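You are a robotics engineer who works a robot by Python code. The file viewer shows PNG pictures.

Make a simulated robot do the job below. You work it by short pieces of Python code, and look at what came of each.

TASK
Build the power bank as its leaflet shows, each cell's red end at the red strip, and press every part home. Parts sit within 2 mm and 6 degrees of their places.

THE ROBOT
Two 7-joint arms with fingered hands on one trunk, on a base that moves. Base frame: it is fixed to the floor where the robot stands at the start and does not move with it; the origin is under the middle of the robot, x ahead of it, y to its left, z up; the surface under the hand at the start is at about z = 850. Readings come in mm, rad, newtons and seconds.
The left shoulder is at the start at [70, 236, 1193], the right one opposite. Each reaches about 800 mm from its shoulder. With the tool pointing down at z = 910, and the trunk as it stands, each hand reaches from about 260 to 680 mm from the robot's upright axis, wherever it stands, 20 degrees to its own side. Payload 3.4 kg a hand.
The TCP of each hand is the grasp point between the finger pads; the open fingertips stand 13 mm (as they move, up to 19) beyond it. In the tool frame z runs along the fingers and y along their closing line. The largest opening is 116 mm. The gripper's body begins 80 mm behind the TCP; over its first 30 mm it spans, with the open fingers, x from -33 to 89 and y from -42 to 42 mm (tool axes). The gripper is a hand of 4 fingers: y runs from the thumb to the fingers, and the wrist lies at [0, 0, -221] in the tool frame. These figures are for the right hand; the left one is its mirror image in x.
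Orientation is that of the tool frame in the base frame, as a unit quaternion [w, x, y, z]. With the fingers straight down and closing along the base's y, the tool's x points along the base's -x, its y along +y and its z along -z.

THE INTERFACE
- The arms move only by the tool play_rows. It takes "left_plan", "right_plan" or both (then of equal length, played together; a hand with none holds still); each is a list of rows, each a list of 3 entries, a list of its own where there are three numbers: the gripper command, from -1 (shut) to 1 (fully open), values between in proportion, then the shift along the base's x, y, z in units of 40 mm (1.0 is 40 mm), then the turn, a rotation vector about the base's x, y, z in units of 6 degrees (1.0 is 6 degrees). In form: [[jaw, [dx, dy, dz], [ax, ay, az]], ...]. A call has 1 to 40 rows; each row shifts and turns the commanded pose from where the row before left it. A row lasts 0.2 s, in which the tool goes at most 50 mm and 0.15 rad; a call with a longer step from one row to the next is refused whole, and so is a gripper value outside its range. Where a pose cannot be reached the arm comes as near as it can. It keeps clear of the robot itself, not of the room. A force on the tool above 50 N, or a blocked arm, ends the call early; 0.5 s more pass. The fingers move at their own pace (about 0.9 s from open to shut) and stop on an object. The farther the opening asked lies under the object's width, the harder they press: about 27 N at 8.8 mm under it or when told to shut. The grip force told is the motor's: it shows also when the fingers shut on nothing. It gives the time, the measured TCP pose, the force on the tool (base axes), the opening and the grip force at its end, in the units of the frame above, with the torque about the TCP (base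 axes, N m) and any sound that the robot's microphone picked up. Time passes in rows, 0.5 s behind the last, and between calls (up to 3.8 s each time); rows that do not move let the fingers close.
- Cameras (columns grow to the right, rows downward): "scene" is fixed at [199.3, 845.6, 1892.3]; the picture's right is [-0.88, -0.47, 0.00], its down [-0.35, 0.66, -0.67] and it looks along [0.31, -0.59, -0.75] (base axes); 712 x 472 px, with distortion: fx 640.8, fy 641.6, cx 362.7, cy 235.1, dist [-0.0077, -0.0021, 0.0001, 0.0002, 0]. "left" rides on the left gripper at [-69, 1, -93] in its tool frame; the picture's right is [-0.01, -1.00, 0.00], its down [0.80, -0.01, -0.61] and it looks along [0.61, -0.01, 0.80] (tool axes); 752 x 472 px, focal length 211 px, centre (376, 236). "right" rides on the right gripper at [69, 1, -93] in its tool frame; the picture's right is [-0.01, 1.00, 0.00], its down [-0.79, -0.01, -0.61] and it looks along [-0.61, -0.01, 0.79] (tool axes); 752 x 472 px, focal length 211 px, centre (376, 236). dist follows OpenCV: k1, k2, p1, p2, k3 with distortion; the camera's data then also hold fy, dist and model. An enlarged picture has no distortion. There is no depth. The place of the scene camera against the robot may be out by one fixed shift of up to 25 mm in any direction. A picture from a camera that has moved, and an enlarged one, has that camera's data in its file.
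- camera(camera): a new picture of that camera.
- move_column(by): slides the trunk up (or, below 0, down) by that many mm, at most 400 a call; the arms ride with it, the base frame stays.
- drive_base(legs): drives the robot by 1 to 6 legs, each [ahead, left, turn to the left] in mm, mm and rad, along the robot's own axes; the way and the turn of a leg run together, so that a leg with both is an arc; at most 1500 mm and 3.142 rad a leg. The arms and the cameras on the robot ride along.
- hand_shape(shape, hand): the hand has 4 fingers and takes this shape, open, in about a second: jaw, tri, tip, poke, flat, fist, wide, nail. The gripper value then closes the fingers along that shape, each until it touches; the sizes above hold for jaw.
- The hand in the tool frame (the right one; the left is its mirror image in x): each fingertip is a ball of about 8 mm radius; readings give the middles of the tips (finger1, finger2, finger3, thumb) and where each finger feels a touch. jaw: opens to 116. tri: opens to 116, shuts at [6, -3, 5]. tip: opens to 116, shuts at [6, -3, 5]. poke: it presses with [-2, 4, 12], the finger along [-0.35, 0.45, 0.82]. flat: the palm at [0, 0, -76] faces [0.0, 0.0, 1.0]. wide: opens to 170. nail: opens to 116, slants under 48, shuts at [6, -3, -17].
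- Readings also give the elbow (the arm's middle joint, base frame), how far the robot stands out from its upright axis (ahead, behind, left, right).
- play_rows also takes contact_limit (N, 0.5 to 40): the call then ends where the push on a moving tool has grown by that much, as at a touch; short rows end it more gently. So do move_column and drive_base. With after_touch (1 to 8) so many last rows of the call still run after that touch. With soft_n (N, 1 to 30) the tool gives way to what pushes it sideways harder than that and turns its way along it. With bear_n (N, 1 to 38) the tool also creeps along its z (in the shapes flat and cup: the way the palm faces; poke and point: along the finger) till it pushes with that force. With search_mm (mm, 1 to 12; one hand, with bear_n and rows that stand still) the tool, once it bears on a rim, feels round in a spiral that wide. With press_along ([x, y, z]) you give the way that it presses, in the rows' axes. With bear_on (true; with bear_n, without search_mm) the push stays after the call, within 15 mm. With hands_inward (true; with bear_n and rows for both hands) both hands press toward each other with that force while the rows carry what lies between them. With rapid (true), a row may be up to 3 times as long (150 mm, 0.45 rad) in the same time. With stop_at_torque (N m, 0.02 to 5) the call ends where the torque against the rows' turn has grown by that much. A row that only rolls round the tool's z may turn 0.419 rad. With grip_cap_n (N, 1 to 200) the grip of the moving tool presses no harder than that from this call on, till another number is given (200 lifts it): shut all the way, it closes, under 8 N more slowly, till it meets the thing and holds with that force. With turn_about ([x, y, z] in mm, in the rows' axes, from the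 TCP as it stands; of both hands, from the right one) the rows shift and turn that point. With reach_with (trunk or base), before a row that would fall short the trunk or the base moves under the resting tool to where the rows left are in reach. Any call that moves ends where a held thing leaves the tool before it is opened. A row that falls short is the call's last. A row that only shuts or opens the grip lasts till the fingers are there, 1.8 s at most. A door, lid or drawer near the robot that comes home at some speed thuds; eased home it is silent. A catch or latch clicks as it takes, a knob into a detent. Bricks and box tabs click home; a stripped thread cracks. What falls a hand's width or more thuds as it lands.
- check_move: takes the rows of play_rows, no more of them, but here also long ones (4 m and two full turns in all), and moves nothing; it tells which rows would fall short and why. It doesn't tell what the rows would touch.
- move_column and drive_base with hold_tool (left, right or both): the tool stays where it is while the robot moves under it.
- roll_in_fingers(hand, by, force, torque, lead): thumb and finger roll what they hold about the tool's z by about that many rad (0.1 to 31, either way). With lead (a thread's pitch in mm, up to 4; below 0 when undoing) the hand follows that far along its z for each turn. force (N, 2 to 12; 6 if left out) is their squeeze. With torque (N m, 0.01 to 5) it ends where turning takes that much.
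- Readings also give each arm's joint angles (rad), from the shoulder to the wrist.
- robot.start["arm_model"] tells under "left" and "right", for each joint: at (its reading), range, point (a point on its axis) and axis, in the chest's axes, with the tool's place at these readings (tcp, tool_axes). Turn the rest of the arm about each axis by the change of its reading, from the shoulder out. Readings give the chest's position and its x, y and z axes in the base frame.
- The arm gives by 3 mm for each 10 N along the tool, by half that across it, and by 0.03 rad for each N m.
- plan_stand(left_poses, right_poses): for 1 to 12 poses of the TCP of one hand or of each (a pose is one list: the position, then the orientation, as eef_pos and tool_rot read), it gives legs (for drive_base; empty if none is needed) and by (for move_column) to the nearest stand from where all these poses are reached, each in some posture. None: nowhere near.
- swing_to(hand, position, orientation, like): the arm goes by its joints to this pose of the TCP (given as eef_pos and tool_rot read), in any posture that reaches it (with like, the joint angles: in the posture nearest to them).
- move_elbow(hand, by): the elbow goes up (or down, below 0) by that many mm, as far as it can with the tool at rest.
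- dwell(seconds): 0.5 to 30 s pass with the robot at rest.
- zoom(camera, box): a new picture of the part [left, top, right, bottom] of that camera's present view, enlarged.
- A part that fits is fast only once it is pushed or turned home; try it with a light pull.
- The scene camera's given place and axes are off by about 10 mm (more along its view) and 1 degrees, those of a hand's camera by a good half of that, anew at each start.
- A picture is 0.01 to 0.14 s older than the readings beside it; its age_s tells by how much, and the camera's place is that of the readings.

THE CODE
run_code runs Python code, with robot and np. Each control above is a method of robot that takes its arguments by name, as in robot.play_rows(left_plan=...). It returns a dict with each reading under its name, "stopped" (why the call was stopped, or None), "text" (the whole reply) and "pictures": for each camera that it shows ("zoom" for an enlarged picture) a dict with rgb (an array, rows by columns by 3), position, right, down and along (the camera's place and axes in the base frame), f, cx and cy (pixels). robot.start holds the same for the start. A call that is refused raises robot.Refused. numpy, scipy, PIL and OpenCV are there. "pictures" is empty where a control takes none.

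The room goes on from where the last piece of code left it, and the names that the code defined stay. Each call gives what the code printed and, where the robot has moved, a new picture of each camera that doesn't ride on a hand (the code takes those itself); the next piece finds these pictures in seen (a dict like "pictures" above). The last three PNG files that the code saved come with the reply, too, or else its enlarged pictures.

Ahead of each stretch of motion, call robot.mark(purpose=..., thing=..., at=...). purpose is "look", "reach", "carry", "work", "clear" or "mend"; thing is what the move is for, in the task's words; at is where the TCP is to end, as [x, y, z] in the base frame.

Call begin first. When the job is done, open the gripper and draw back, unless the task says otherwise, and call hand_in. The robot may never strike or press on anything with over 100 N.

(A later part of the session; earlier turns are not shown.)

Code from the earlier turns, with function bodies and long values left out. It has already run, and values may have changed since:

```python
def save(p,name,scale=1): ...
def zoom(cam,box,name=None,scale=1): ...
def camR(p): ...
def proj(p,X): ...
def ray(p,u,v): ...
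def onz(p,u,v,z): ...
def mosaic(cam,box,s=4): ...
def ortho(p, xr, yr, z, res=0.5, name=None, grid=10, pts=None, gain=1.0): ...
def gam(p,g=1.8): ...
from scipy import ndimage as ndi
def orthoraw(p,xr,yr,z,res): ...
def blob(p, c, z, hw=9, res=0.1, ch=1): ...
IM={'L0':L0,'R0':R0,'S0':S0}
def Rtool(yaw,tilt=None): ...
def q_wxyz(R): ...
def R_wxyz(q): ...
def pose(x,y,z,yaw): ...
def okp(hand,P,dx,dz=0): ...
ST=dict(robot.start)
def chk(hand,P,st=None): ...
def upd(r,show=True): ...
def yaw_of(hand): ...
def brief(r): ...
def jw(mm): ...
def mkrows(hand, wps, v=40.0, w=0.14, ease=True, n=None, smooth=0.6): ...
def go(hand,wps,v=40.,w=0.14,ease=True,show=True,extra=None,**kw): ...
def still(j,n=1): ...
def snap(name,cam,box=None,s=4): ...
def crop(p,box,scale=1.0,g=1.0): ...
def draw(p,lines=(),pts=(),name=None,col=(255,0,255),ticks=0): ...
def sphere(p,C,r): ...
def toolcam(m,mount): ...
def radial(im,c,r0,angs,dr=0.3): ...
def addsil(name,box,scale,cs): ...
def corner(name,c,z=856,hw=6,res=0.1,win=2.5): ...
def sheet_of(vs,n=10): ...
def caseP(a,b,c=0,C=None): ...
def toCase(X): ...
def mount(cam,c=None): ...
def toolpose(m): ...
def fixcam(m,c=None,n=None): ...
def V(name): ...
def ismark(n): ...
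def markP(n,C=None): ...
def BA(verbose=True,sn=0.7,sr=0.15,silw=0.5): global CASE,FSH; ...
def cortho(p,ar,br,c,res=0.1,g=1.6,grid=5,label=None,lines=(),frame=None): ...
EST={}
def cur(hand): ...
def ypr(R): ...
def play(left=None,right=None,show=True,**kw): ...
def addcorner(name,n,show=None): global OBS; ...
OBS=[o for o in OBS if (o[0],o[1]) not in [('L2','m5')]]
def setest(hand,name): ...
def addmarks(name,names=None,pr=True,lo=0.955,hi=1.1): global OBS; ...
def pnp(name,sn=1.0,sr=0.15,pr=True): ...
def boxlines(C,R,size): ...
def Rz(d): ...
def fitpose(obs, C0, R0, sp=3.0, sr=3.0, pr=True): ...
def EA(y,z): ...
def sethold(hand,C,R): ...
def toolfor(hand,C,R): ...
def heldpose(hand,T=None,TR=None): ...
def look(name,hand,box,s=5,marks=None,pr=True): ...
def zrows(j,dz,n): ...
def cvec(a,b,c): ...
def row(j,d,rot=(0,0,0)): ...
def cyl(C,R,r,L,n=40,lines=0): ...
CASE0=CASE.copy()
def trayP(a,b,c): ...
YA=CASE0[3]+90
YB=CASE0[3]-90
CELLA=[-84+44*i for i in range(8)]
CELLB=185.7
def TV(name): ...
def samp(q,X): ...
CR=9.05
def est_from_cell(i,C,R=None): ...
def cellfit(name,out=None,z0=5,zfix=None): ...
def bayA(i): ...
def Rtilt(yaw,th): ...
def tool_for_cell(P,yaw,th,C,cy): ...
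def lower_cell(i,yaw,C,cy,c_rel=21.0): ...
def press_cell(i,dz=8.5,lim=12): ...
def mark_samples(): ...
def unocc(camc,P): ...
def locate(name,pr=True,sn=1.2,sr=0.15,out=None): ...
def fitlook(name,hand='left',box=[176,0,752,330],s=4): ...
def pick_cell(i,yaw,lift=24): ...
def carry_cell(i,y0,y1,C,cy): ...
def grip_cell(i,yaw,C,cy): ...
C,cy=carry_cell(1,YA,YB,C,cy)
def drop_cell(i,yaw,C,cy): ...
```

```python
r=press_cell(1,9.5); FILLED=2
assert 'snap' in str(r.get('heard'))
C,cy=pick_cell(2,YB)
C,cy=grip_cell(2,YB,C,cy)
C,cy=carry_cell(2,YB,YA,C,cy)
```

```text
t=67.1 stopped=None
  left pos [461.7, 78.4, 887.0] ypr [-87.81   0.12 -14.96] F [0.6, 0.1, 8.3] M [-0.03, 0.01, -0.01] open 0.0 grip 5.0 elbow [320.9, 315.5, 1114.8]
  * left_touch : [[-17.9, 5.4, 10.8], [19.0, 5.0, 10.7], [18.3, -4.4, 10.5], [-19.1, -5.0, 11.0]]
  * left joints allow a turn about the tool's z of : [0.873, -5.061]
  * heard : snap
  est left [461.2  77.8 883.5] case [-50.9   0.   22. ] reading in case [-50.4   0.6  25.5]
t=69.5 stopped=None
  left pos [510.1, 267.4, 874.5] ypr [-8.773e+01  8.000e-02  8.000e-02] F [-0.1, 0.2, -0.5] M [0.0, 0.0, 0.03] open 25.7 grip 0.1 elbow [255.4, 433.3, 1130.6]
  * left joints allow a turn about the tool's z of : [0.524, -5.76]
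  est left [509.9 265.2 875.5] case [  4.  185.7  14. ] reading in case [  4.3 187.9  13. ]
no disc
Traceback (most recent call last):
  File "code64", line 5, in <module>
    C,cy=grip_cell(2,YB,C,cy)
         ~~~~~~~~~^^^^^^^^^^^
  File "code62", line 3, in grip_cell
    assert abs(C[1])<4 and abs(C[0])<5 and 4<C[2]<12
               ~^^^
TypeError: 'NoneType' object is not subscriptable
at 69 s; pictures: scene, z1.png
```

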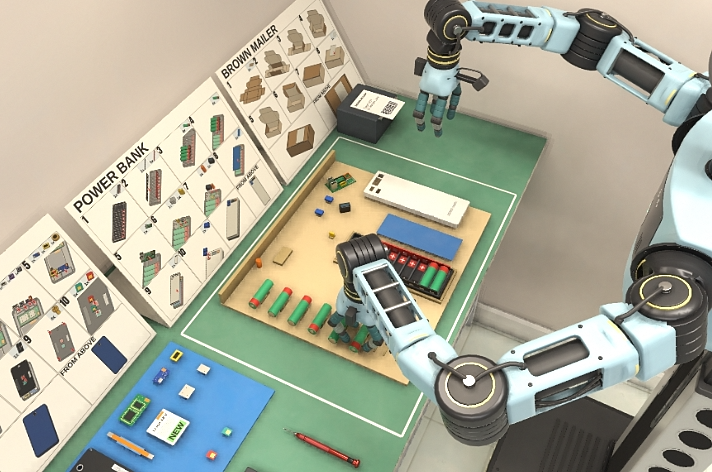

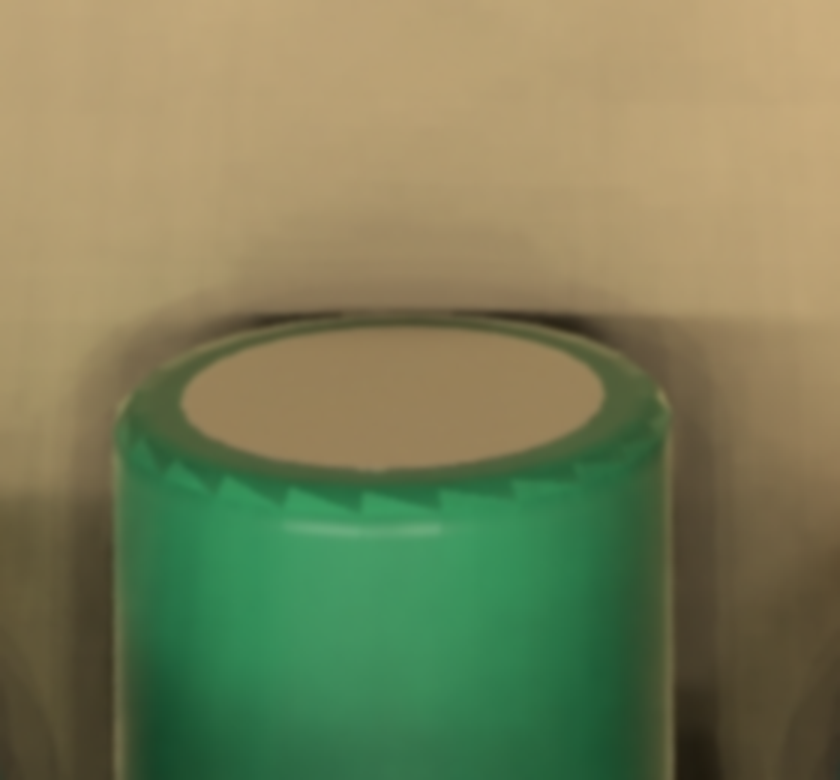

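```python
def finddisc(im):
    for th in (1.07,1.03,1.0,0.96,0.93,1.15,1.25):
        green=(im[...,1]>im[...,0]*th)&(im[...,1]>im[...,2]*1.1)
        green=ndi.binary_closing(green,iterations=2)
        holes=ndi.binary_fill_holes(green)&~green
        holes&=~(im[...,0]>im[...,1]*1.7)
        lab,n=ndi.label(ndi.binary_opening(holes,iterations=3))
        if n==0: continue
        sz=ndi.sum(holes,lab,range(1,n+1)); k=np.argmax(sz)+1; mm=lab==k
        w=mm.any(0).sum()*0.1; h=mm.any(1).sum()*0.1
        if (13<w<15.3 or 7<w<9) and 0.25<h/w<0.5: return mm
def cellfit(name,out=None,z0=5):
    q=TV(name); c=q['position']
    xs=np.arange(-46,-20,0.1); ys=np.arange(-14,14,0.1); Y,X=np.meshgrid(ys,xs)
    im=ndi.gaussian_filter(samp(q,np.stack([X,Y,np.full_like(X,z0)],-1)),(1,1,0))
    mm=finddisc(im)
    if mm is None: print('no disc'); save(im.astype(np.uint8),'z1.png',3); return None,None
    yy=Y[mm]; wd=yy.max()-yy.min(); yc=(yy.max()+yy.min())/2
    col=mm[:,np.argmin(abs(ys-yc))]; x1,x2=xs[col].min(),xs[col].max()
    t1,t2=(x1-c[0])/(z0-c[2]),(x2-c[0])/(z0-c[2]); tn=2/(1/t1+1/t2)
    plus=wd<11
    def edge(P,sel=None):
        pr=samp(q,P); g=np.linalg.norm(np.gradient(ndi.gaussian_filter1d(np.log(pr+12),3,axis=0),axis=0),axis=1)
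        if sel is not None: g[~sel]=0
        return np.argmax(g)
    x0=c[0]+tn*(z0-c[2])+64.5
    xs2=np.arange(x0-6,x0+6,0.05); yf=yc*0.5
    for it in range(2):
        xf=np.median([xs2[edge(np.c_[xs2,np.full_like(xs2,yf+d),np.full_like(xs2,z0-CR)],abs(xs2-x0)<4.5)] for d in (-.8,0,.8)])
        y2=np.arange(-14,14,0.05); P=np.c_[np.full_like(y2,xf-3.5),y2,np.full_like(y2,z0-CR)]
        yf=(y2[edge(P,(y2>yf+3)&(y2<yf+9))]+y2[edge(P,(y2<yf-3)&(y2>yf-9))])/2
    tf=(xf-c[0])/(z0-CR-c[2]); Lv=64.75 if plus else 64.2
    h=(Lv+tf*(CR-0.2))/(tf-tn)
    xn=c[0]+tn*h; z=c[2]+h
    yn=c[1]+(yc-c[1])*h/(z0-c[2]); yf=c[1]+(yf-c[1])*h/(z0-c[2])
    C=np.array([xn+32.5,(yn+yf)/2,z]); yaw=np.degrees((yf-yn)/64)
    print('cell in tool',np.round(C,2),'yaw %.2f'%yaw,'near end','+' if plus else '-','disc %.1f'%wd)
    if out: draw(crop(q,[q['cx']-300,q['cy']-480,q['cx']+400,q['cy']+350],0.6,1.2),cyl(C,Rz(90+yaw),CR,65),name=out)
    return C,yaw
C,cy=cellfit('c','z1.png',z0=7.5)
C,cy=grip_cell(2,YB,C,cy)
C,cy=carry_cell(2,YB,YA,C,cy)
```

```text
cell in tool [-0.57 -0.82  7.4 ] yaw 0.22 near end - disc 13.9
t=71.0 stopped=None
  left pos [509.5, 265.5, 871.0] ypr [-88.22   0.16   0.16] F [-0.5, 0.1, 1.4] M [0.03, 0.02, 0.03] open 16.1 grip 8.0 elbow [253.6, 432.2, 1130.7]
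  * left_touch : [[-18.7, 9.4, 4.2], [18.7, 9.8, 4.0], [18.8, -8.6, 5.2], [-18.2, -8.7, 4.8]]
  * left joints allow a turn about the tool's z of : [0.524, -5.76]
  est left [509.9 265.2 872.2] case [  4.  185.7  10.7] reading in case [  3.6 186.    9.5]
cell in tool [0.04 0.05 4.72] yaw 0.16 near end - disc 14.1
t=76.7 stopped=None
  left pos [481.6, 78.9, 901.3] ypr [9.205e+01 6.000e-02 1.478e+01] F [-0.9, -0.3, -0.3] M [0.0, 0.0, -0.01] open 15.4 grip 7.7 elbow [322.7, 300.1, 1107.1]
  * left_touch : [[-19.6, 9.1, 5.1], [19.4, 8.9, 3.6], [18.3, -9.4, 4.8], [-18.7, -8.7, 5.2]]
  * left joints allow a turn about the tool's z of : [3.84, -2.094]
  est left [483.1  78.5 900.5] case [-29.   0.  39.] reading in case [-30.5   0.5  39.8]
H2 edges a/b 78 39 of 117 vision [-30.19  -0.4   39.33] [91.87  0.14 14.91] camdata [-30.5    0.69  40.22] reading [-30.53   0.45  39.83]
cell in tool [0.16 0.03 5.18] yaw 0.52 near end - disc 14.1
cell in case [-31.55  -0.57  34.33]
at 77 s; pictures: scene, z2.png, l.png, z3.png
```

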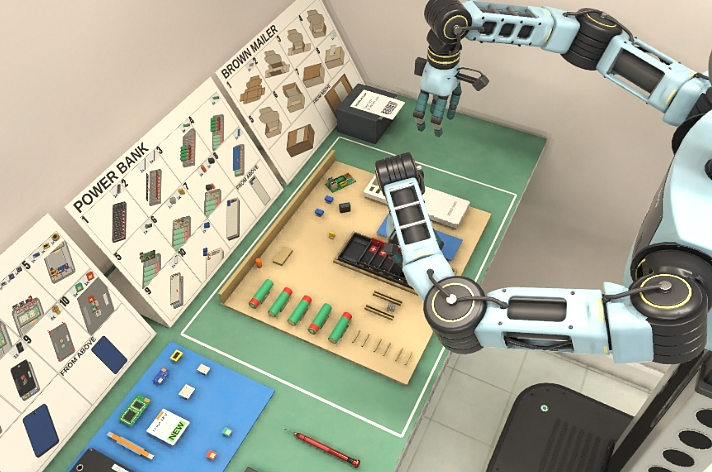

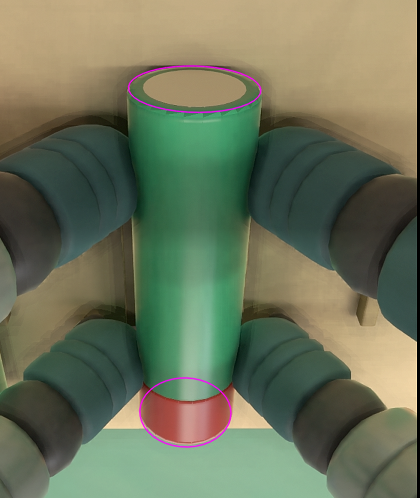

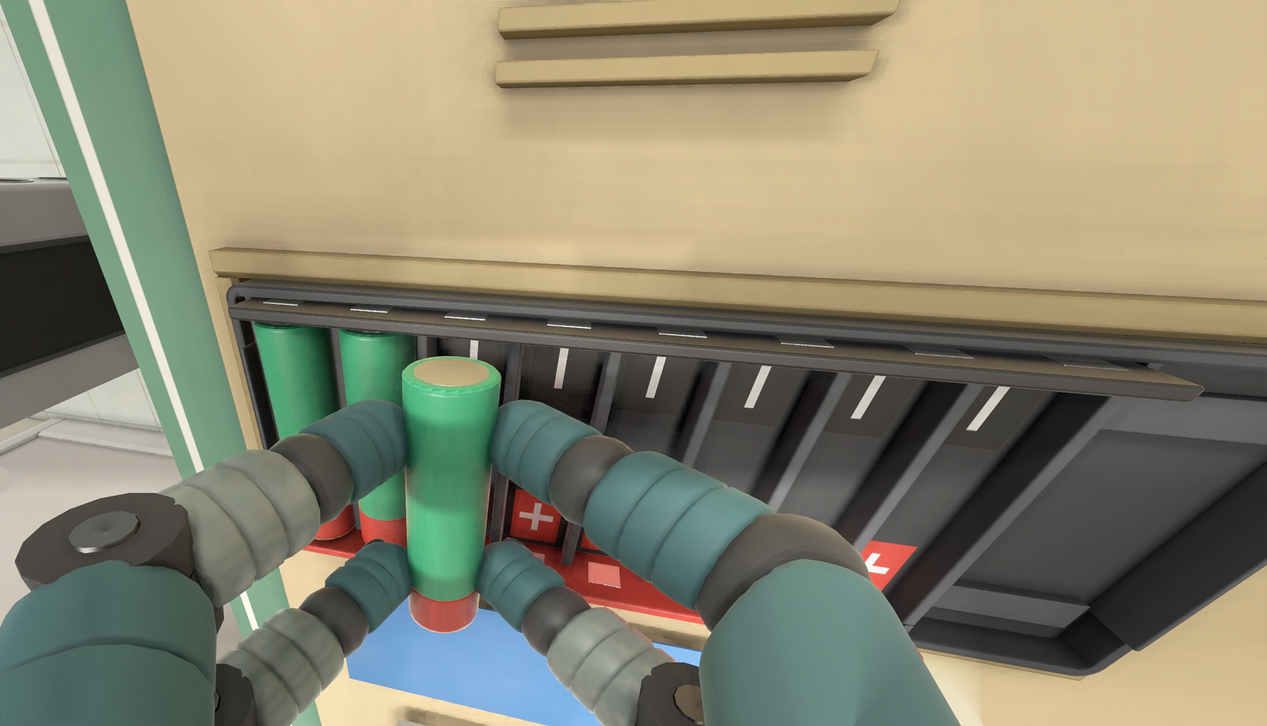

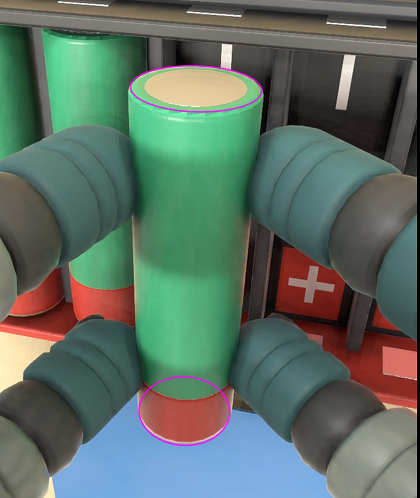

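```python
assert drop_cell(2,YA,C,cy)
r=press_cell(2,9.5); FILLED=3
assert 'snap' in str(r.get('heard'))
C,cy=pick_cell(3,YA)
C,cy=grip_cell(3,YA,C,cy)
C,cy=carry_cell(3,YA,YA,C,cy)
```

```text
t=78.2 stopped=None
  left pos [484.1, 80.2, 886.9] ypr [92.47  0.16 15.12] F [-0.1, -1.1, -0.3] M [0.0, -0.03, 0.0] open 15.4 grip 8.0 elbow [324.6, 300.7, 1102.6]
  * left_touch : [[-19.2, 9.6, 3.6], [18.9, 9.1, 3.4], [18.9, -9.4, 5.0], [-18.9, -9.2, 5.9]]
  * left joints allow a turn about the tool's z of : [3.84, -2.094]
  est left [483.2  78.7 887.5] case [-28.9   0.2  26. ] reading in case [-28.    1.7  25.4]
t=79.3 stopped=None
  left pos [484.1, 80.3, 887.0] ypr [9.245e+01 1.000e-02 1.495e+01] F [0.2, -0.3, -0.1] M [-0.02, 0.0, 0.03] open 22.9 grip 0.1 elbow [324.6, 300.7, 1102.6]
  * left_mean force : [-0.16, 0.14, -0.25]
  * right_mean force : [0.06, 0.06, -0.09]
  * left joints allow a turn about the tool's z of : [3.84, -2.094]
  est left [483.2  78.7 887.5] case [-28.9   0.2  26. ] reading in case [-28.    1.8  25.5]
t=81.0 stopped=None
  left pos [484.9, 79.7, 886.1] ypr [9.246e+01 8.000e-02 1.504e+01] F [0.9, -0.3, 7.5] M [0.05, 0.04, -0.02] open 0.0 grip 5.0 elbow [321.5, 297.4, 1105.2]
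  * left_touch : [[-17.4, 6.4, 11.2], [18.5, 7.2, 10.3], [17.7, -2.6, 11.3], [-20.1, -3.7, 10.1]]
  * left joints allow a turn about the tool's z of : [3.84, -2.094]
  * heard : snap
  est left [483.4  78.5 883.5] case [-28.8  -0.   22. ] reading in case [-27.2   1.1  24.6]
t=84.0 stopped=None
  left pos [554.0, 268.5, 874.4] ypr [92.11  0.32  0.17] F [0.1, 0.5, 0.4] M [-0.02, 0.01, 0.03] open 25.4 grip 0.1 elbow [278.3, 398.5, 1117.2]
  * left joints allow a turn about the tool's z of : [3.491, -2.443]
  est left [553.9 266.7 875.5] case [ 48.  185.7  14. ] reading in case [ 48.2 187.5  12.9]
cell in tool [0.28 0.74 6.87] yaw 0.40 near end - disc 14.0
t=85.3 stopped=None
  left pos [553.6, 267.7, 873.0] ypr [9.162e+01 4.000e-01 9.000e-02] F [0.8, 0.2, 0.5] M [0.05, 0.03, -0.02] open 14.3 grip 7.6 elbow [276.4, 399.8, 1115.9]
  * left_touch : [[-18.6, 8.5, 5.3], [18.6, 8.4, 4.5], [18.6, -9.8, 5.4], [-19.4, -8.3, 4.4]]
  * left joints allow a turn about the tool's z of : [3.491, -2.443]
  est left [553.9 266.7 872.2] case [ 48.  185.7  10.7] reading in case [ 47.8 186.7  11.5]
cell in tool [0.53 0.45 5.94] yaw -0.05 near end - disc 13.8
t=86.5 stopped=stopped in row 4 (left hand): the held thing left the tool; the commanded pose is now the measured one
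  left pos [551.8, 264.1, 900.2] ypr [9.162e+01 2.400e-01 8.000e-02] F [0.2, 0.1, -0.6] M [0.01, 0.03, -0.03] open 0.0 grip 1.4 elbow [273.7, 405.6, 1122.8]
  * left joints allow a turn about the tool's z of : [3.491, -2.443]
  * stopped in row 4 (left hand) : the held thing left the tool; the commanded pose is now the measured one
  est left [551.8 264.1 900.2] case [ 45.8 183.2  38.7] reading in case [ 45.8 183.2  38.7]
too few 0
no disc
at 87 s; pictures: scene, z2.png, l.png, z1.png
```

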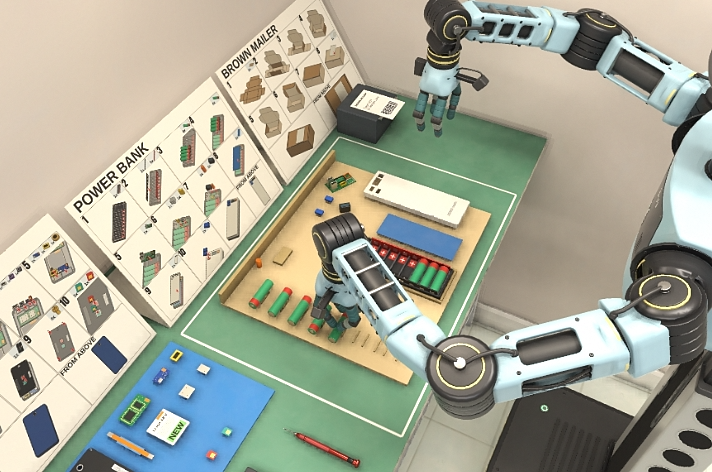

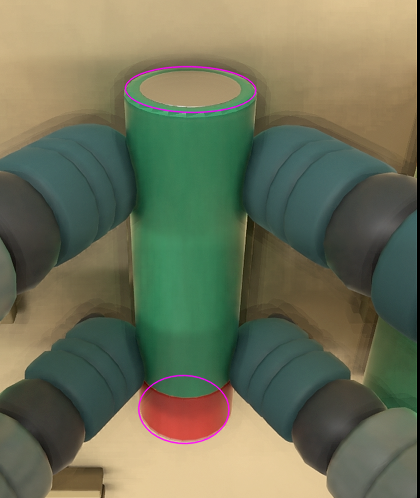

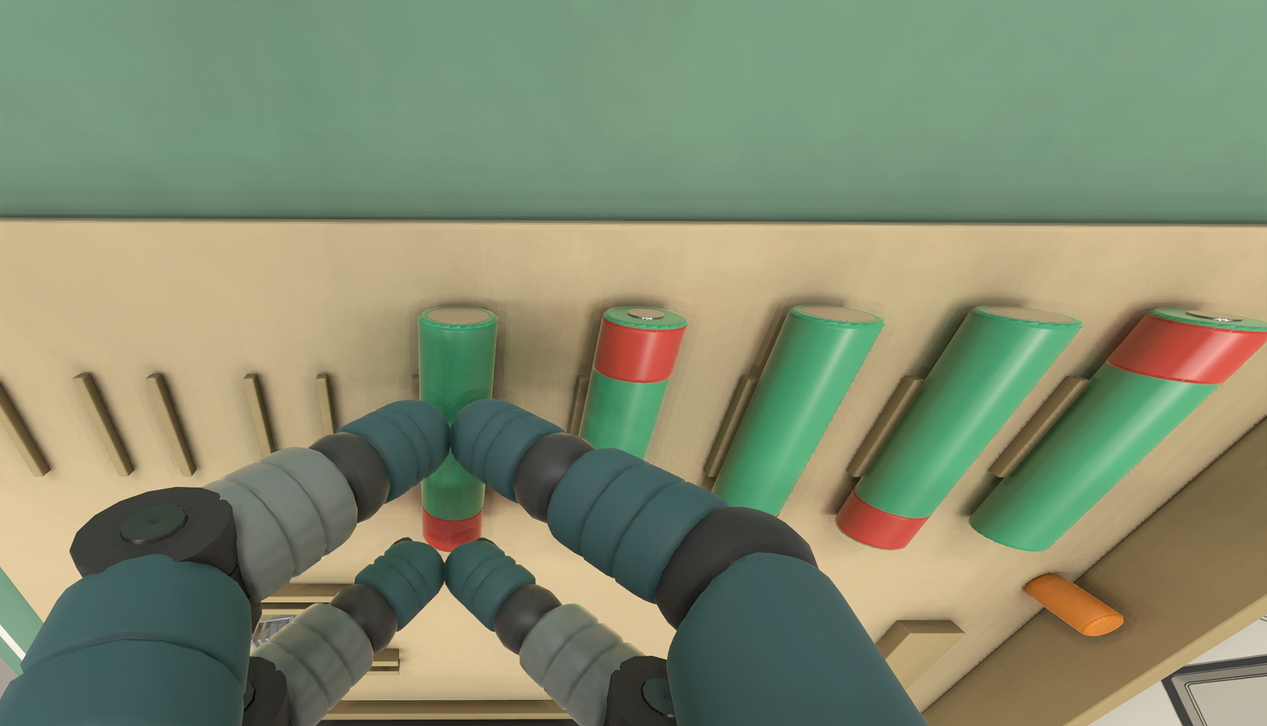

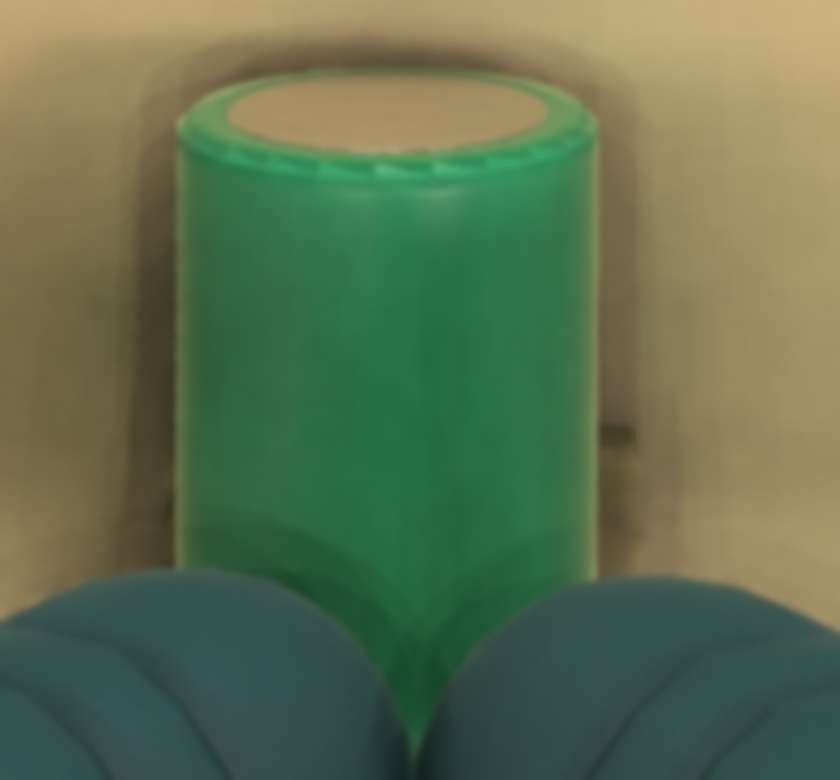

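```python
def grip_cell(i,yaw,C,cy,cz=9.9):
    assert abs(C[1])<4 and abs(C[0])<5 and 4<C[2]<12
    R=Rtool(yaw)*Rz(-cy) if abs(cy)<1.5 else cur('left')[1]
    EST['left']=(trayP(CELLA[i],CELLB,6.1)-R.apply(C),R)
    go('left',[(trayP(CELLA[i],CELLB,cz),yaw,jw(23))],v=4,extra=still(jw(23),1)+still(-1,1),grip_cap_n=8)
    snap('c','left',[310,130,455,310],5); C,cy=cellfit('c','z2.png')
    est_from_cell(i,C)
    assert 2.0<C[2]<5.0 and 13<np.abs(np.array(ST['left_fingertips'])[:,1]).mean()<18
    return C,cy
G=trayP(CELLA[3],CELLB,14.0)
robot.mark(purpose='mend',thing='cell 4',at=(G-[0,0,4]).tolist())
go('left',[(G+[0,0,21],YA,jw(27))],v=3,extra=still(jw(27))+zrows(jw(27),-21,3)+still(jw(27)))
snap('c','left',[310,130,455,310],5); C,cy=cellfit('c','z1.png',z0=7.5)
C,cy=grip_cell(3,YA,C,cy)
```

```text
t=88.7 stopped=None
  left pos [555.5, 266.3, 875.0] ypr [ 9.162e+01  4.100e-01 -8.000e-02] F [0.1, -0.1, 0.1] M [0.01, 0.03, 0.01] open 27.0 grip 0.0 elbow [277.1, 399.5, 1116.8]
  * left joints allow a turn about the tool's z of : [3.491, -2.443]
  est left [553.9 266.7 875.5] case [ 48.  185.7  14. ] reading in case [ 49.6 185.3  13.5]
cell in tool [-0.75  0.47  7.76] yaw -0.13 near end - disc 13.9
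t=90.3 stopped=None
  left pos [552.4, 267.2, 871.7] ypr [92.11  0.16  0.17] F [0.6, -0.2, 3.1] M [-0.07, 0.05, -0.03] open 13.2 grip 7.8 elbow [276.6, 399.2, 1118.0]
  * left_mean force : [-0.35, -0.33, 3.1]
  * left_touch : [[-19.6, 9.9, 4.4], [18.6, 10.5, 7.9], [19.3, -9.0, 4.0], [-18.3, -9.3, 3.8]]
  * right_mean force : [-0.05, 0.11, 0.02]
  * left joints allow a turn about the tool's z of : [3.491, -2.443]
  est left [553.9 266.7 871.4] case [ 48.  185.7   9.9] reading in case [ 46.6 186.3  10.2]
cell in tool [0.32 0.17 5.12] yaw -0.13 near end - disc 14.1
Traceback (most recent call last):
  File "code67", line 15, in <module>
    C,cy=grip_cell(3,YA,C,cy)
         ~~~~~~~~~^^^^^^^^^^^
  File "code67", line 9, in grip_cell
    assert 2.0<C[2]<5.0 and 13<np.abs(np.array(ST['left_fingertips'])[:,1]).mean()<18
           ^^^^^^^^^^^^^^^^^^^^^^^^^^^^^^^^^^^^^^^^^^^^^^^^^^^^^^^^^^^^^^^^^^^^^^^^^^
AssertionError
at 90 s; pictures: scene, z1.png, z2.png
```

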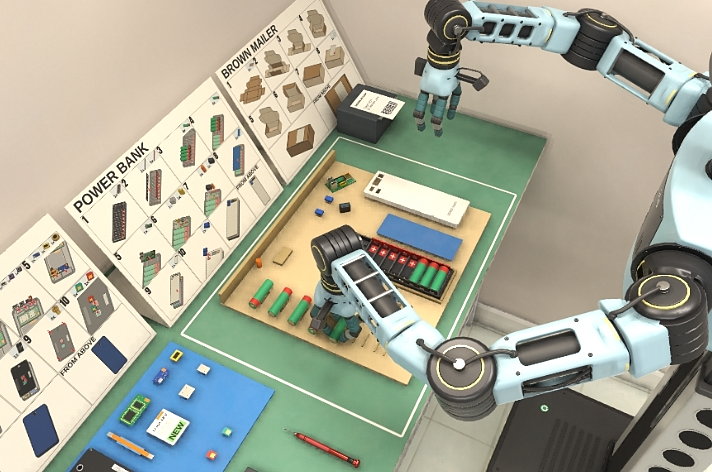

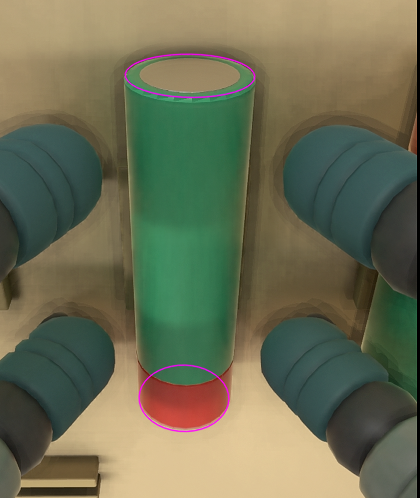

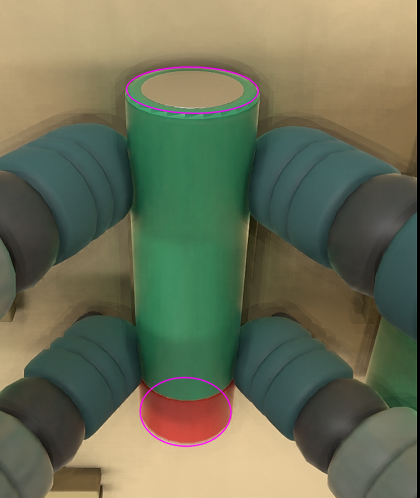

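```python
def carry_cell(i,y0,y1,C,cy):
    T,R=tool_for_cell(caseP(bayA(i)+3,0,34.5),y1,15,C,cy)
    robot.mark(purpose='carry',thing='cell %d'%(i+1),at=(T-[0,0,13]).tolist())
    p0,R0_=cur('left'); a=p0+[0,0,38]; b=T+[0,0,12]
    pre=[row(-1,(0,0,2)),row(-1,(0,0,3)),row(-1,(0,0,5))]
    EST['left']=(p0+[0,0,10],R0_)
    w=[(a,None,None)]
    if abs(y1-y0)>90: w.append(((a+b)/2+[0,0,5],Rtilt((y0+y1)/2,7.5),None))
    rows=pre+mkrows('left',w+[(b,R,None),(T,R,None)],v=28)+still(-1)
    EST['left']=(p0,R0_)
    r=play(left=rows); assert not r['stopped']
    q=fitlook('H%d'%i,box=[176,0,752,330] if y1>0 else [0,0,576,330])
    save(gam(IM['H%d'%i],1.3),'l.png',0.55)
    snap('c','left',[310,130,455,310],5); C2,cy2=cellfit('c','z3.png')
    if q is not None and C2 is not None: print('cell in case',np.round(toCase(q['T']+q['TR'].apply(C2)),2))
    return C2,cy2
C,cy=cellfit('c'); EST['left']=(EST['left'][0]-[0,0,1.2],EST['left'][1])
C,cy=carry_cell(3,YA,YA,C,cy)
```

```text
cell in tool [0.32 0.17 5.12] yaw -0.13 near end - disc 14.1
t=93.8 stopped=None
  left pos [505.2, 79.5, 901.0] ypr [92.11 -0.12 15.11] F [0.7, 0.2, 0.3] M [0.02, 0.0, -0.01] open 13.2 grip 8.0 elbow [329.0, 284.8, 1115.0]
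  * left_touch : [[-19.1, 9.8, 5.5], [19.4, 8.8, 5.1], [19.4, -9.0, 3.3], [-18.6, -8.9, 3.7]]
  * left joints allow a turn about the tool's z of : [3.84, -2.094]
  est left [505.5  79.6 900.9] case [-6.6  0.3 39.4] reading in case [-6.9  0.3 39.5]
H3 edges a/b 60 28 of 88 vision [-6.69 -0.81 39.11] [9.201e+01 3.000e-02 1.508e+01] camdata [-7.49  0.41 37.86] reading [-6.92  0.26 39.53]
cell in tool [0.46 0.41 5.06] yaw -0.34 near end - disc 14.0
cell in case [-8.4  -1.28 34.33]
at 94 s; pictures: scene, l.png, z3.png
```

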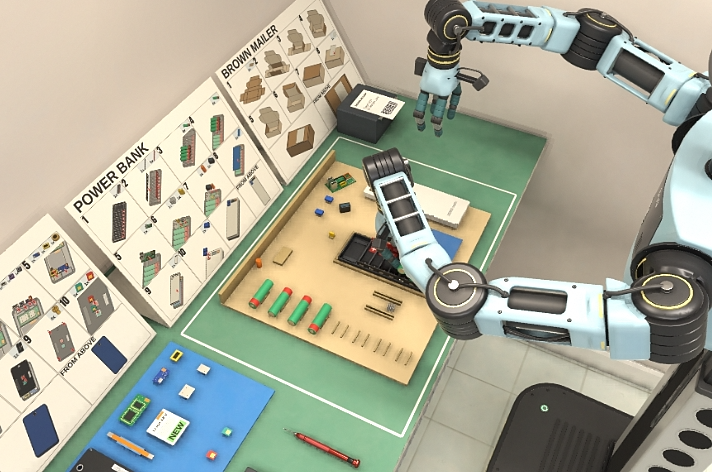

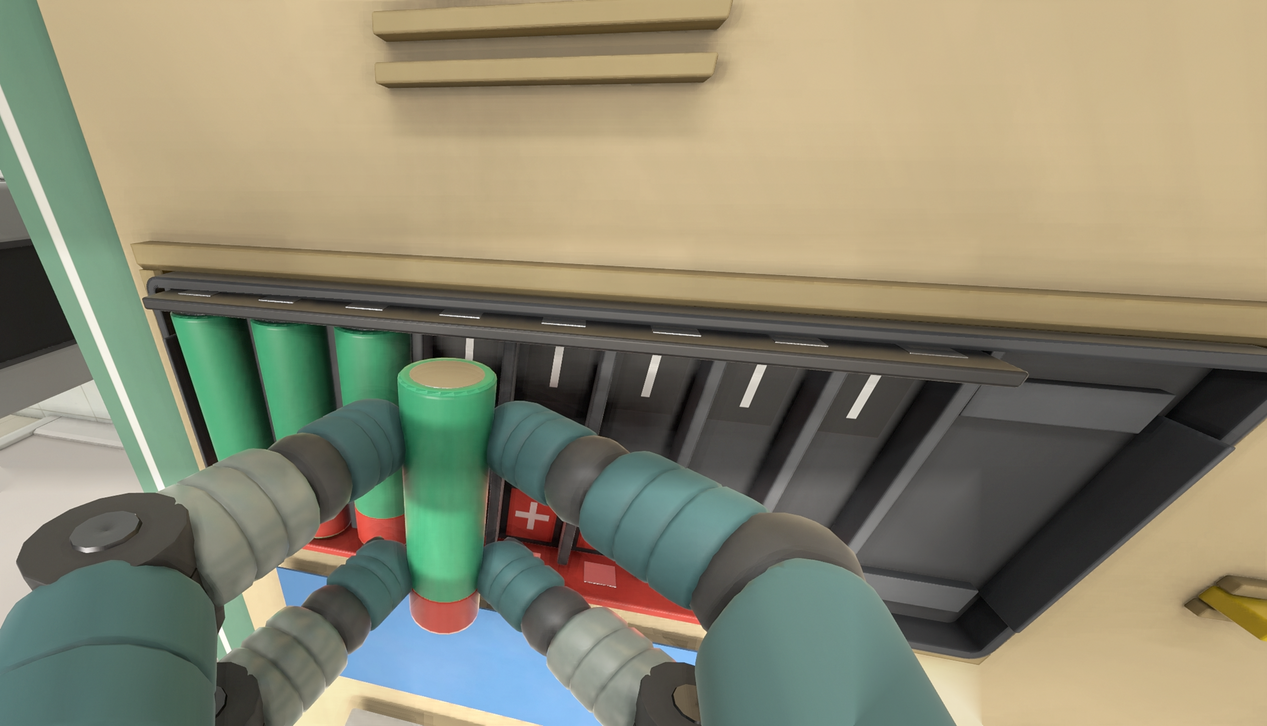

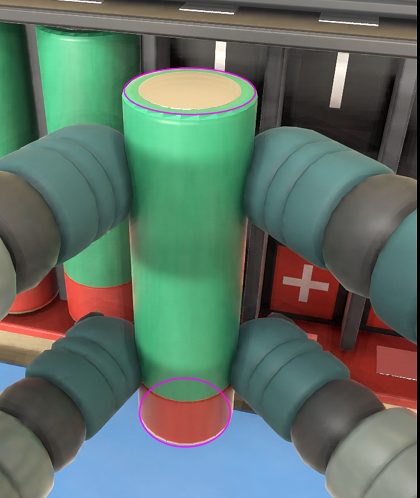

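```python
assert drop_cell(3,YA,C,cy)
r=press_cell(3,9.5); FILLED=4
print(ST['stands out'],ST['robot x, y, heading'],ST['chest position'],ST['right_eef_pos'])
```

```text
t=95.2 stopped=None
  left pos [506.0, 81.3, 887.2] ypr [ 9.171e+01 -6.000e-02  1.512e+01] F [-0.1, -0.1, -1.0] M [0.02, -0.01, -0.04] open 13.2 grip 7.9 elbow [330.8, 281.5, 1110.4]
  * left_touch : [[-19.8, 9.0, 5.2], [19.5, 9.1, 5.1], [18.9, -9.1, 4.3], [-17.7, -9.3, 4.4]]
  * left joints allow a turn about the tool's z of : [3.84, -2.094]
  est left [505.7  79.7 887.3] case [-6.4  0.5 25.8] reading in case [-6.1  2.  25.7]
t=96.2 stopped=None
  left pos [506.0, 81.3, 887.5] ypr [ 9.171e+01 -6.000e-02  1.512e+01] F [-0.2, -0.5, 0.0] M [-0.05, -0.01, -0.01] open 21.1 grip 0.1 elbow [330.8, 281.5, 1110.4]
  * left_mean force : [-0.03, 0.03, -0.2]
  * right_mean force : [0.08, -0.02, 0.22]
  * left joints allow a turn about the tool's z of : [3.84, -2.094]
  est left [505.7  79.7 887.3] case [-6.4  0.5 25.8] reading in case [-6.1  2.  26. ]
t=98.0 stopped=None
  left pos [506.3, 80.8, 887.1] ypr [91.65  0.11 15.12] F [0.0, 1.2, 9.0] M [-0.04, 0.01, -0.03] open 1.0 grip 4.6 elbow [327.5, 276.9, 1110.6]
  * left_touch : [[-19.4, 6.0, 10.6], [17.9, 5.7, 11.2], [20.0, -5.3, 10.0], [-17.7, -5.0, 9.9]]
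  * left joints allow a turn about the tool's z of : [3.84, -2.094]
  * heard : snap
  est left [506.3  80.8 887.1] case [-5.8  1.5 25.6] reading in case [-5.8  1.5 25.6]
[621.0, 263.0, 353.0, 396.0] [2.3, 0.2, -0.0] [2.3, -0.1, 1194.3] [553.5, -132.1, 1083.6]
at 98 s; pictures: scene, l.png
```

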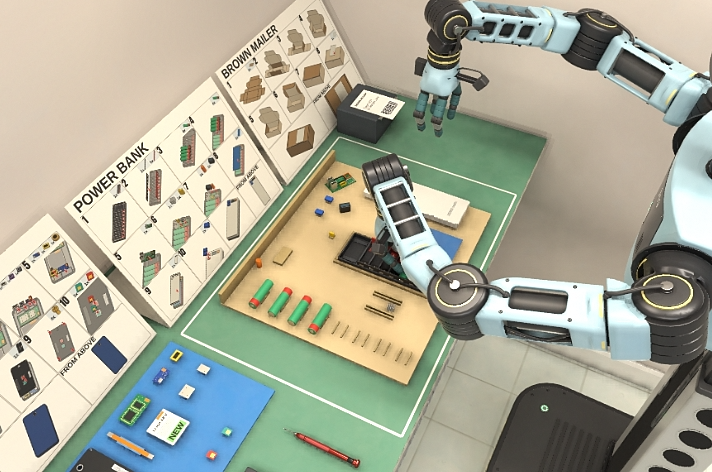

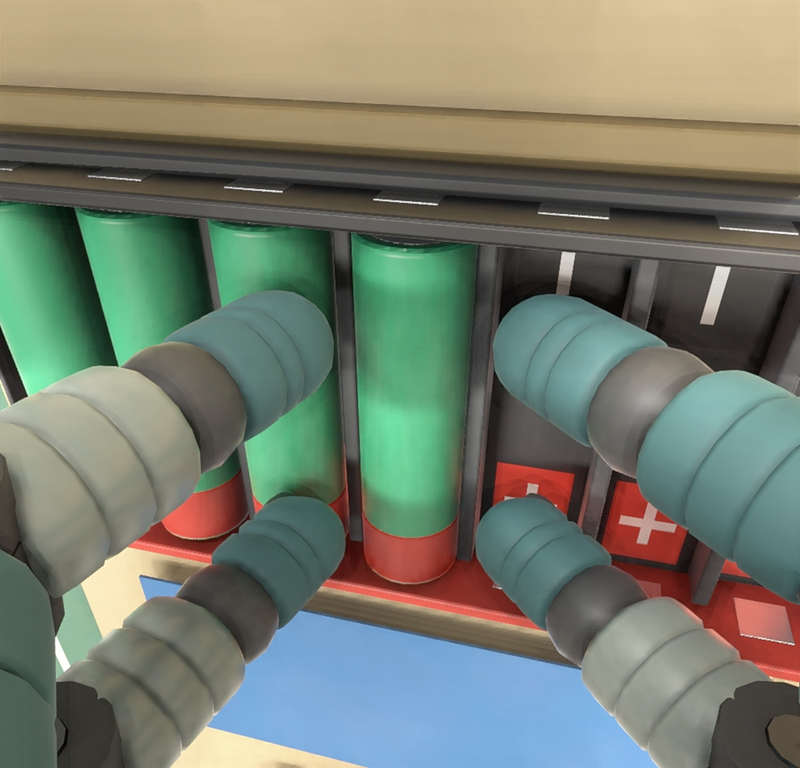

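```python
G=trayP(CELLA[6],CELLB,55)
robot.mark(purpose='reach',thing='cell 5',at=trayP(CELLA[6],CELLB,10).tolist())
p0=cur('left')[0]
go('left',[(p0+[0,0,26],None,None),(G-[185,15,0],YA,jw(27))],v=32)
ACTIVE=['left','right']
r=upd(robot.drive_base(legs=[[185,15,0]])); print(r['text'][:200]); print(ST['stands out'],ST['robot x, y, heading'])
for h in ('left','right'): EST[h]=(np.array(ST[h+'_eef_pos']),R_wxyz(ST[h+'_tool_rot']))
m=snap('L20','left',[0,0,752,330],3); save(gam(m,1.2),'l.png',0.6)
m=snap('R20','right',[200,0,752,330],4); save(gam(m,1.2),'r.png',0.6)
```

```text
t=100.2 stopped=None
  left pos [502.2, 258.3, 915.1] ypr [ 9.194e+01  9.000e-02 -2.400e-01] F [-0.6, 0.3, 0.6] M [-0.01, -0.02, 0.02] open 26.0 grip 0.0 elbow [251.4, 435.0, 1130.4]
  * left joints allow a turn about the tool's z of : [3.665, -2.269]
  est left [500.8 256.1 916.5] case [ -5.4 176.9  55. ] reading in case [ -3.9 179.1  53.6]
t=106.5 stopped=stopped in leg 1: the robot was blocked (the scanner: something stands in the base's way); the commanded pose is now the measured one
  left pos [668.5, 268.6, 917.3] ypr [91.95 -0.16 -0.16] F [-0.1, -0.7, 1.2] M [-0.05, 0.02, 0.01] open 26.1 grip 0.0 elbow [417.6, 449.6, 1128.3]
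  right pos [718.0, -121.8, 1084.7] ypr [-0.34  0.23 -0.  ] F [0.7, -1.0, -0.6] M [-0.04, -0.02, -0.01] open 43.2 grip 0.1 elbow [490.8, -312.0, 1226.2]
  * stops so far : 1
  * stopped in leg 1 : the robot was blocked (the scanner: something stands in the base's way); the commanded pose is now the measured one
time: 106.5
left_eef_pos: [668.5, 268.6, 917.3]
left_tool_rot: [-0.002, 0.719, -0.695, 0.0]
left_contact_force: [-0.1, -0.7, 1.2]
left_moment: [-0.05, 0.02, 0.01]
left_opening: 26.1
left_grip_force: 0
[604.0, 263.0, 508.0, 396.0] [167.7, 13.3, -0.003]
at 106 s; pictures: scene, l.png, r.png
```

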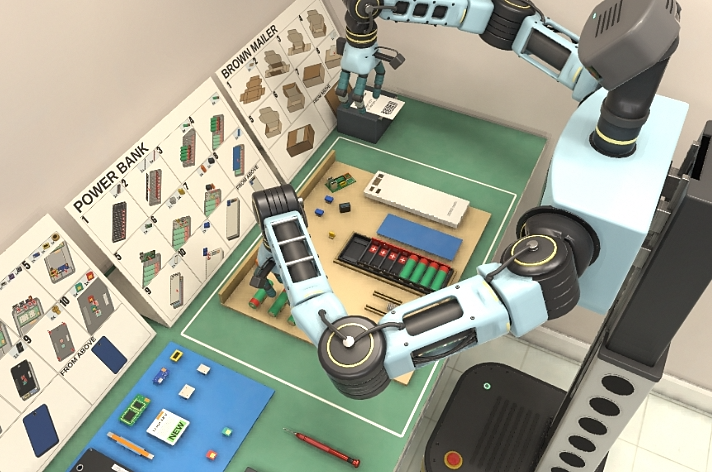

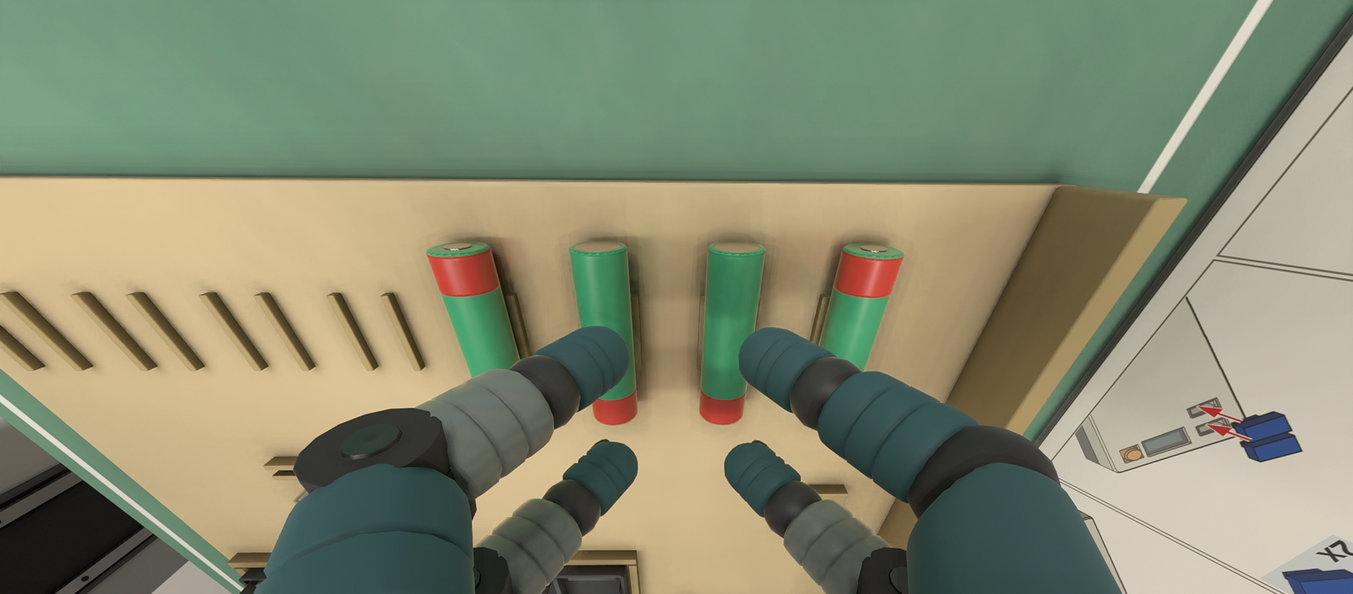

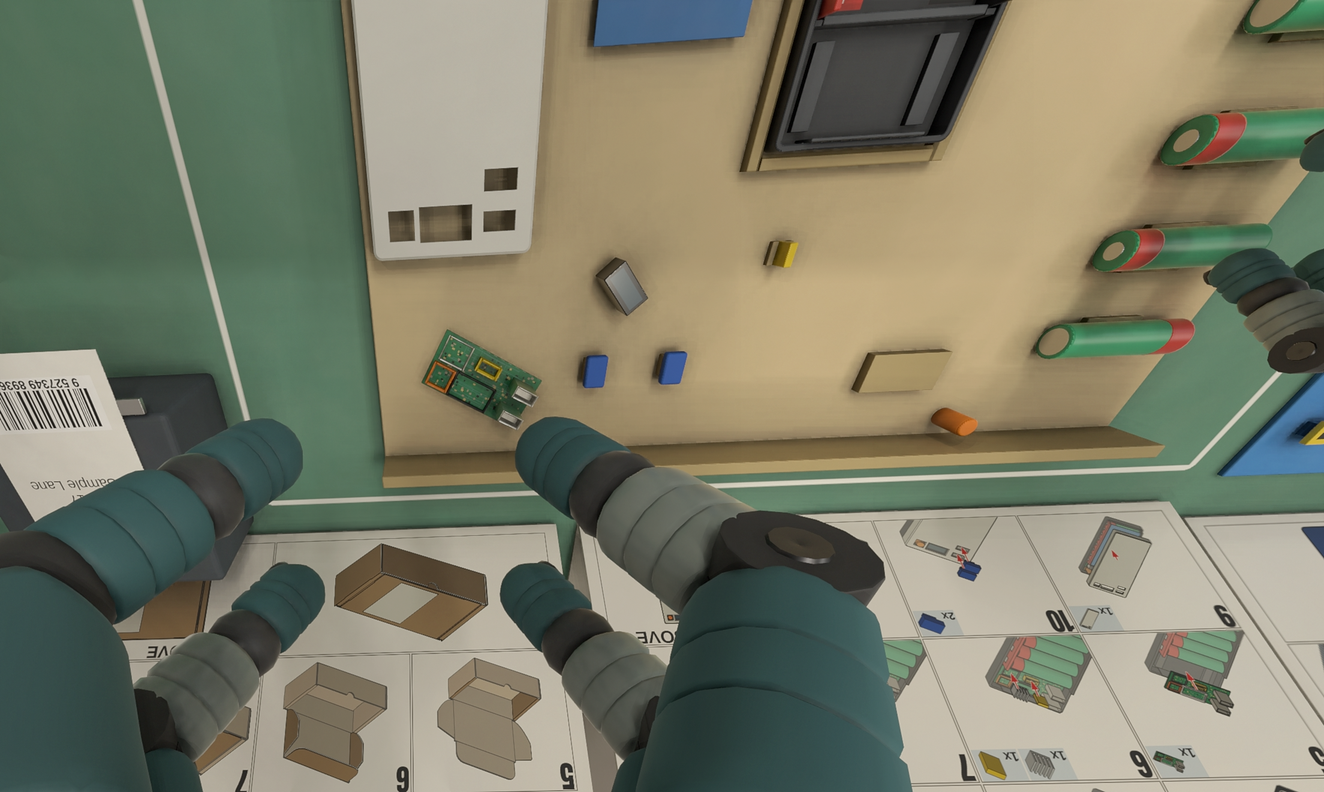

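```python
q=V('L20'); print(np.round(toCase(q['T']),2),np.round(ypr(q['TR']),2))
L=[]
for i in range(4,8): L+=cyl(trayP(CELLA[i],CELLB,6.1),Rz(CASE0[3]),CR,65)
draw(crop(q,[600,330,1650,780],1.3,1.2),L,name='z1.png')
vs=[addcorner('R20',n) for n in ('shFL','shFR','trFR','trFL')]
save(sheet_of(vs,4),'z2.png',2)
```

```text
[160.97 183.45  55.7 ] [ 9.18e+01 -2.00e-02 -3.00e-01]
shFL [ 0.83 -0.97]
shFR [0. 0.]
trFR [ 0.9  -0.54]
trFL [-1.02 -0.99]
at 106 s; pictures: z1.png, z2.png
```

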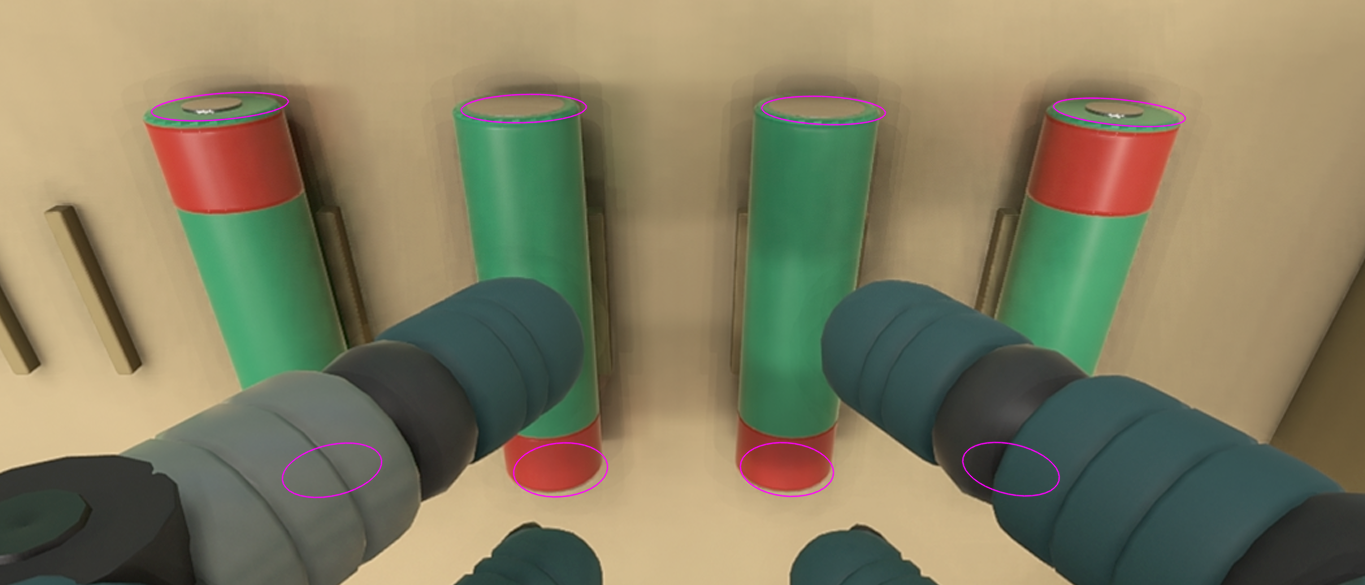

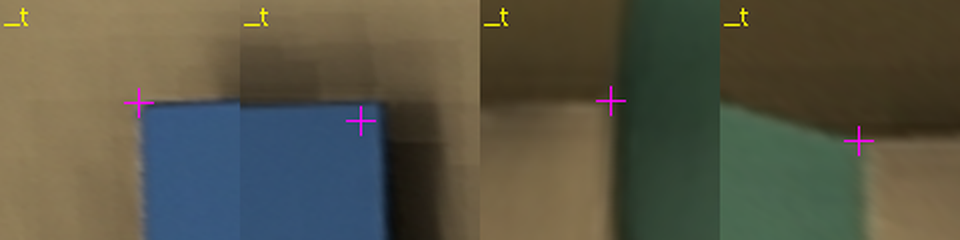

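```python
OBS=[o for o in OBS if (o[0],o[1])!=('R20','shFR')]
snap('R20z','right',[360,0,640,210],6)
ACTIVE=['left']
def pick_cell(i,yaw,n,lift=24):
    G=trayP(CELLA[i],CELLB,14.0)
    robot.mark(purpose='reach',thing='cell %d'%n,at=(G-[0,0,4]).tolist())
    p0=cur('left')[0]
    rows=mkrows('left',([(p0+[0,0,lift],None,None)] if lift else [])+[(G+[0,0,34 if lift else 26],yaw,jw(27)),(G,yaw,None)],v=30 if lift else 18,w=0.14)+still(jw(27))
    r=play(left=rows); assert not r['stopped']
    snap('c','left',[310,130,455,310],5); C,cy=cellfit('c','z1.png',z0=7.5)
    return C,cy
def grip_cell(i,yaw,C,cy,cz=9.8):
    assert abs(C[1])<4 and abs(C[0])<5 and 4<C[2]<12
    R=Rtool(yaw)*Rz(-cy) if abs(cy)<1.5 else cur('left')[1]
    EST['left']=(trayP(CELLA[i],CELLB,6.1)-R.apply(C),R)
    go('left',[(trayP(CELLA[i],CELLB,cz),yaw,jw(23))],v=4,extra=still(jw(23),1)+still(-1,1),grip_cap_n=8)
    e=cur('left')
    snap('c','left',[310,130,455,310],5); C,cy=cellfit('c','z2.png')
    est_from_cell(i,C); EST['left']=(EST['left'][0]-[0,0,max(0,ST['left_contact_force'][2])*0.4],e[1])
    assert 2.0<C[2]<5.3 and 13<np.abs(np.array(ST['left_fingertips'])[:,1]).mean()<18
    return C,cy
q=V('L20'); EST['left']=(q['T']+cvec(0.8,0,0),q['TR'])
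C,cy=pick_cell(6,YA,5,0)
C,cy=grip_cell(6,YA,C,cy)
C,cy=carry_cell(4,YA,YA,C,cy)
```

```text
t=107.8 stopped=None
  left pos [685.0, 271.4, 875.6] ypr [91.7  0.   0. ] F [0.9, 0.2, -1.0] M [-0.01, 0.03, 0.03] open 26.1 grip 0.1 elbow [421.1, 436.0, 1114.3]
  * left joints allow a turn about the tool's z of : [3.665, -2.269]
  * stops so far : 1
  est left [685.8 271.1 875.5] case [180.  185.7  14. ] reading in case [179.2 186.   14.1]
cell in tool [-1.08 -0.56  8.12] yaw 0.02 near end - disc 13.9
t=109.4 stopped=None
  left pos [685.2, 272.3, 872.5] ypr [9.162e+01 2.400e-01 8.000e-02] F [-4.1, -0.1, 6.9] M [-0.12, 0.15, -0.1] open 16.2 grip 0.1 elbow [425.4, 430.9, 1114.5]
  * left_mean force : [-1.49, -0.43, 4.84]
  * left_touch : [[-18.5, 9.5, 5.8], [18.7, 17.0, 13.7], None, [-18.1, -8.9, 4.0]]
  * right_mean force : [-0.21, 0.33, 0.03]
  * left joints allow a turn about the tool's z of : [3.665, -2.618]
  * stops so far : 1
  est left [685.8 271.1 871.3] case [180.  185.7   9.8] reading in case [179.4 186.9  11. ]
cell in tool [ 0.12 -0.25  5.53] yaw -0.59 near end - disc 14.0
Traceback (most recent call last):
  File "code72", line 25, in <module>
    C,cy=grip_cell(6,YA,C,cy)
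         ~~~~~~~~~^^^^^^^^^^^
  File "code72", line 21, in grip_cell
    assert 2.0<C[2]<5.3 and 13<np.abs(np.array(ST['left_fingertips'])[:,1]).mean()<18
           ^^^^^^^^^^^^^^^^^^^^^^^^^^^^^^^^^^^^^^^^^^^^^^^^^^^^^^^^^^^^^^^^^^^^^^^^^^
AssertionError
at 109 s; pictures: scene, z1.png, z2.png
```

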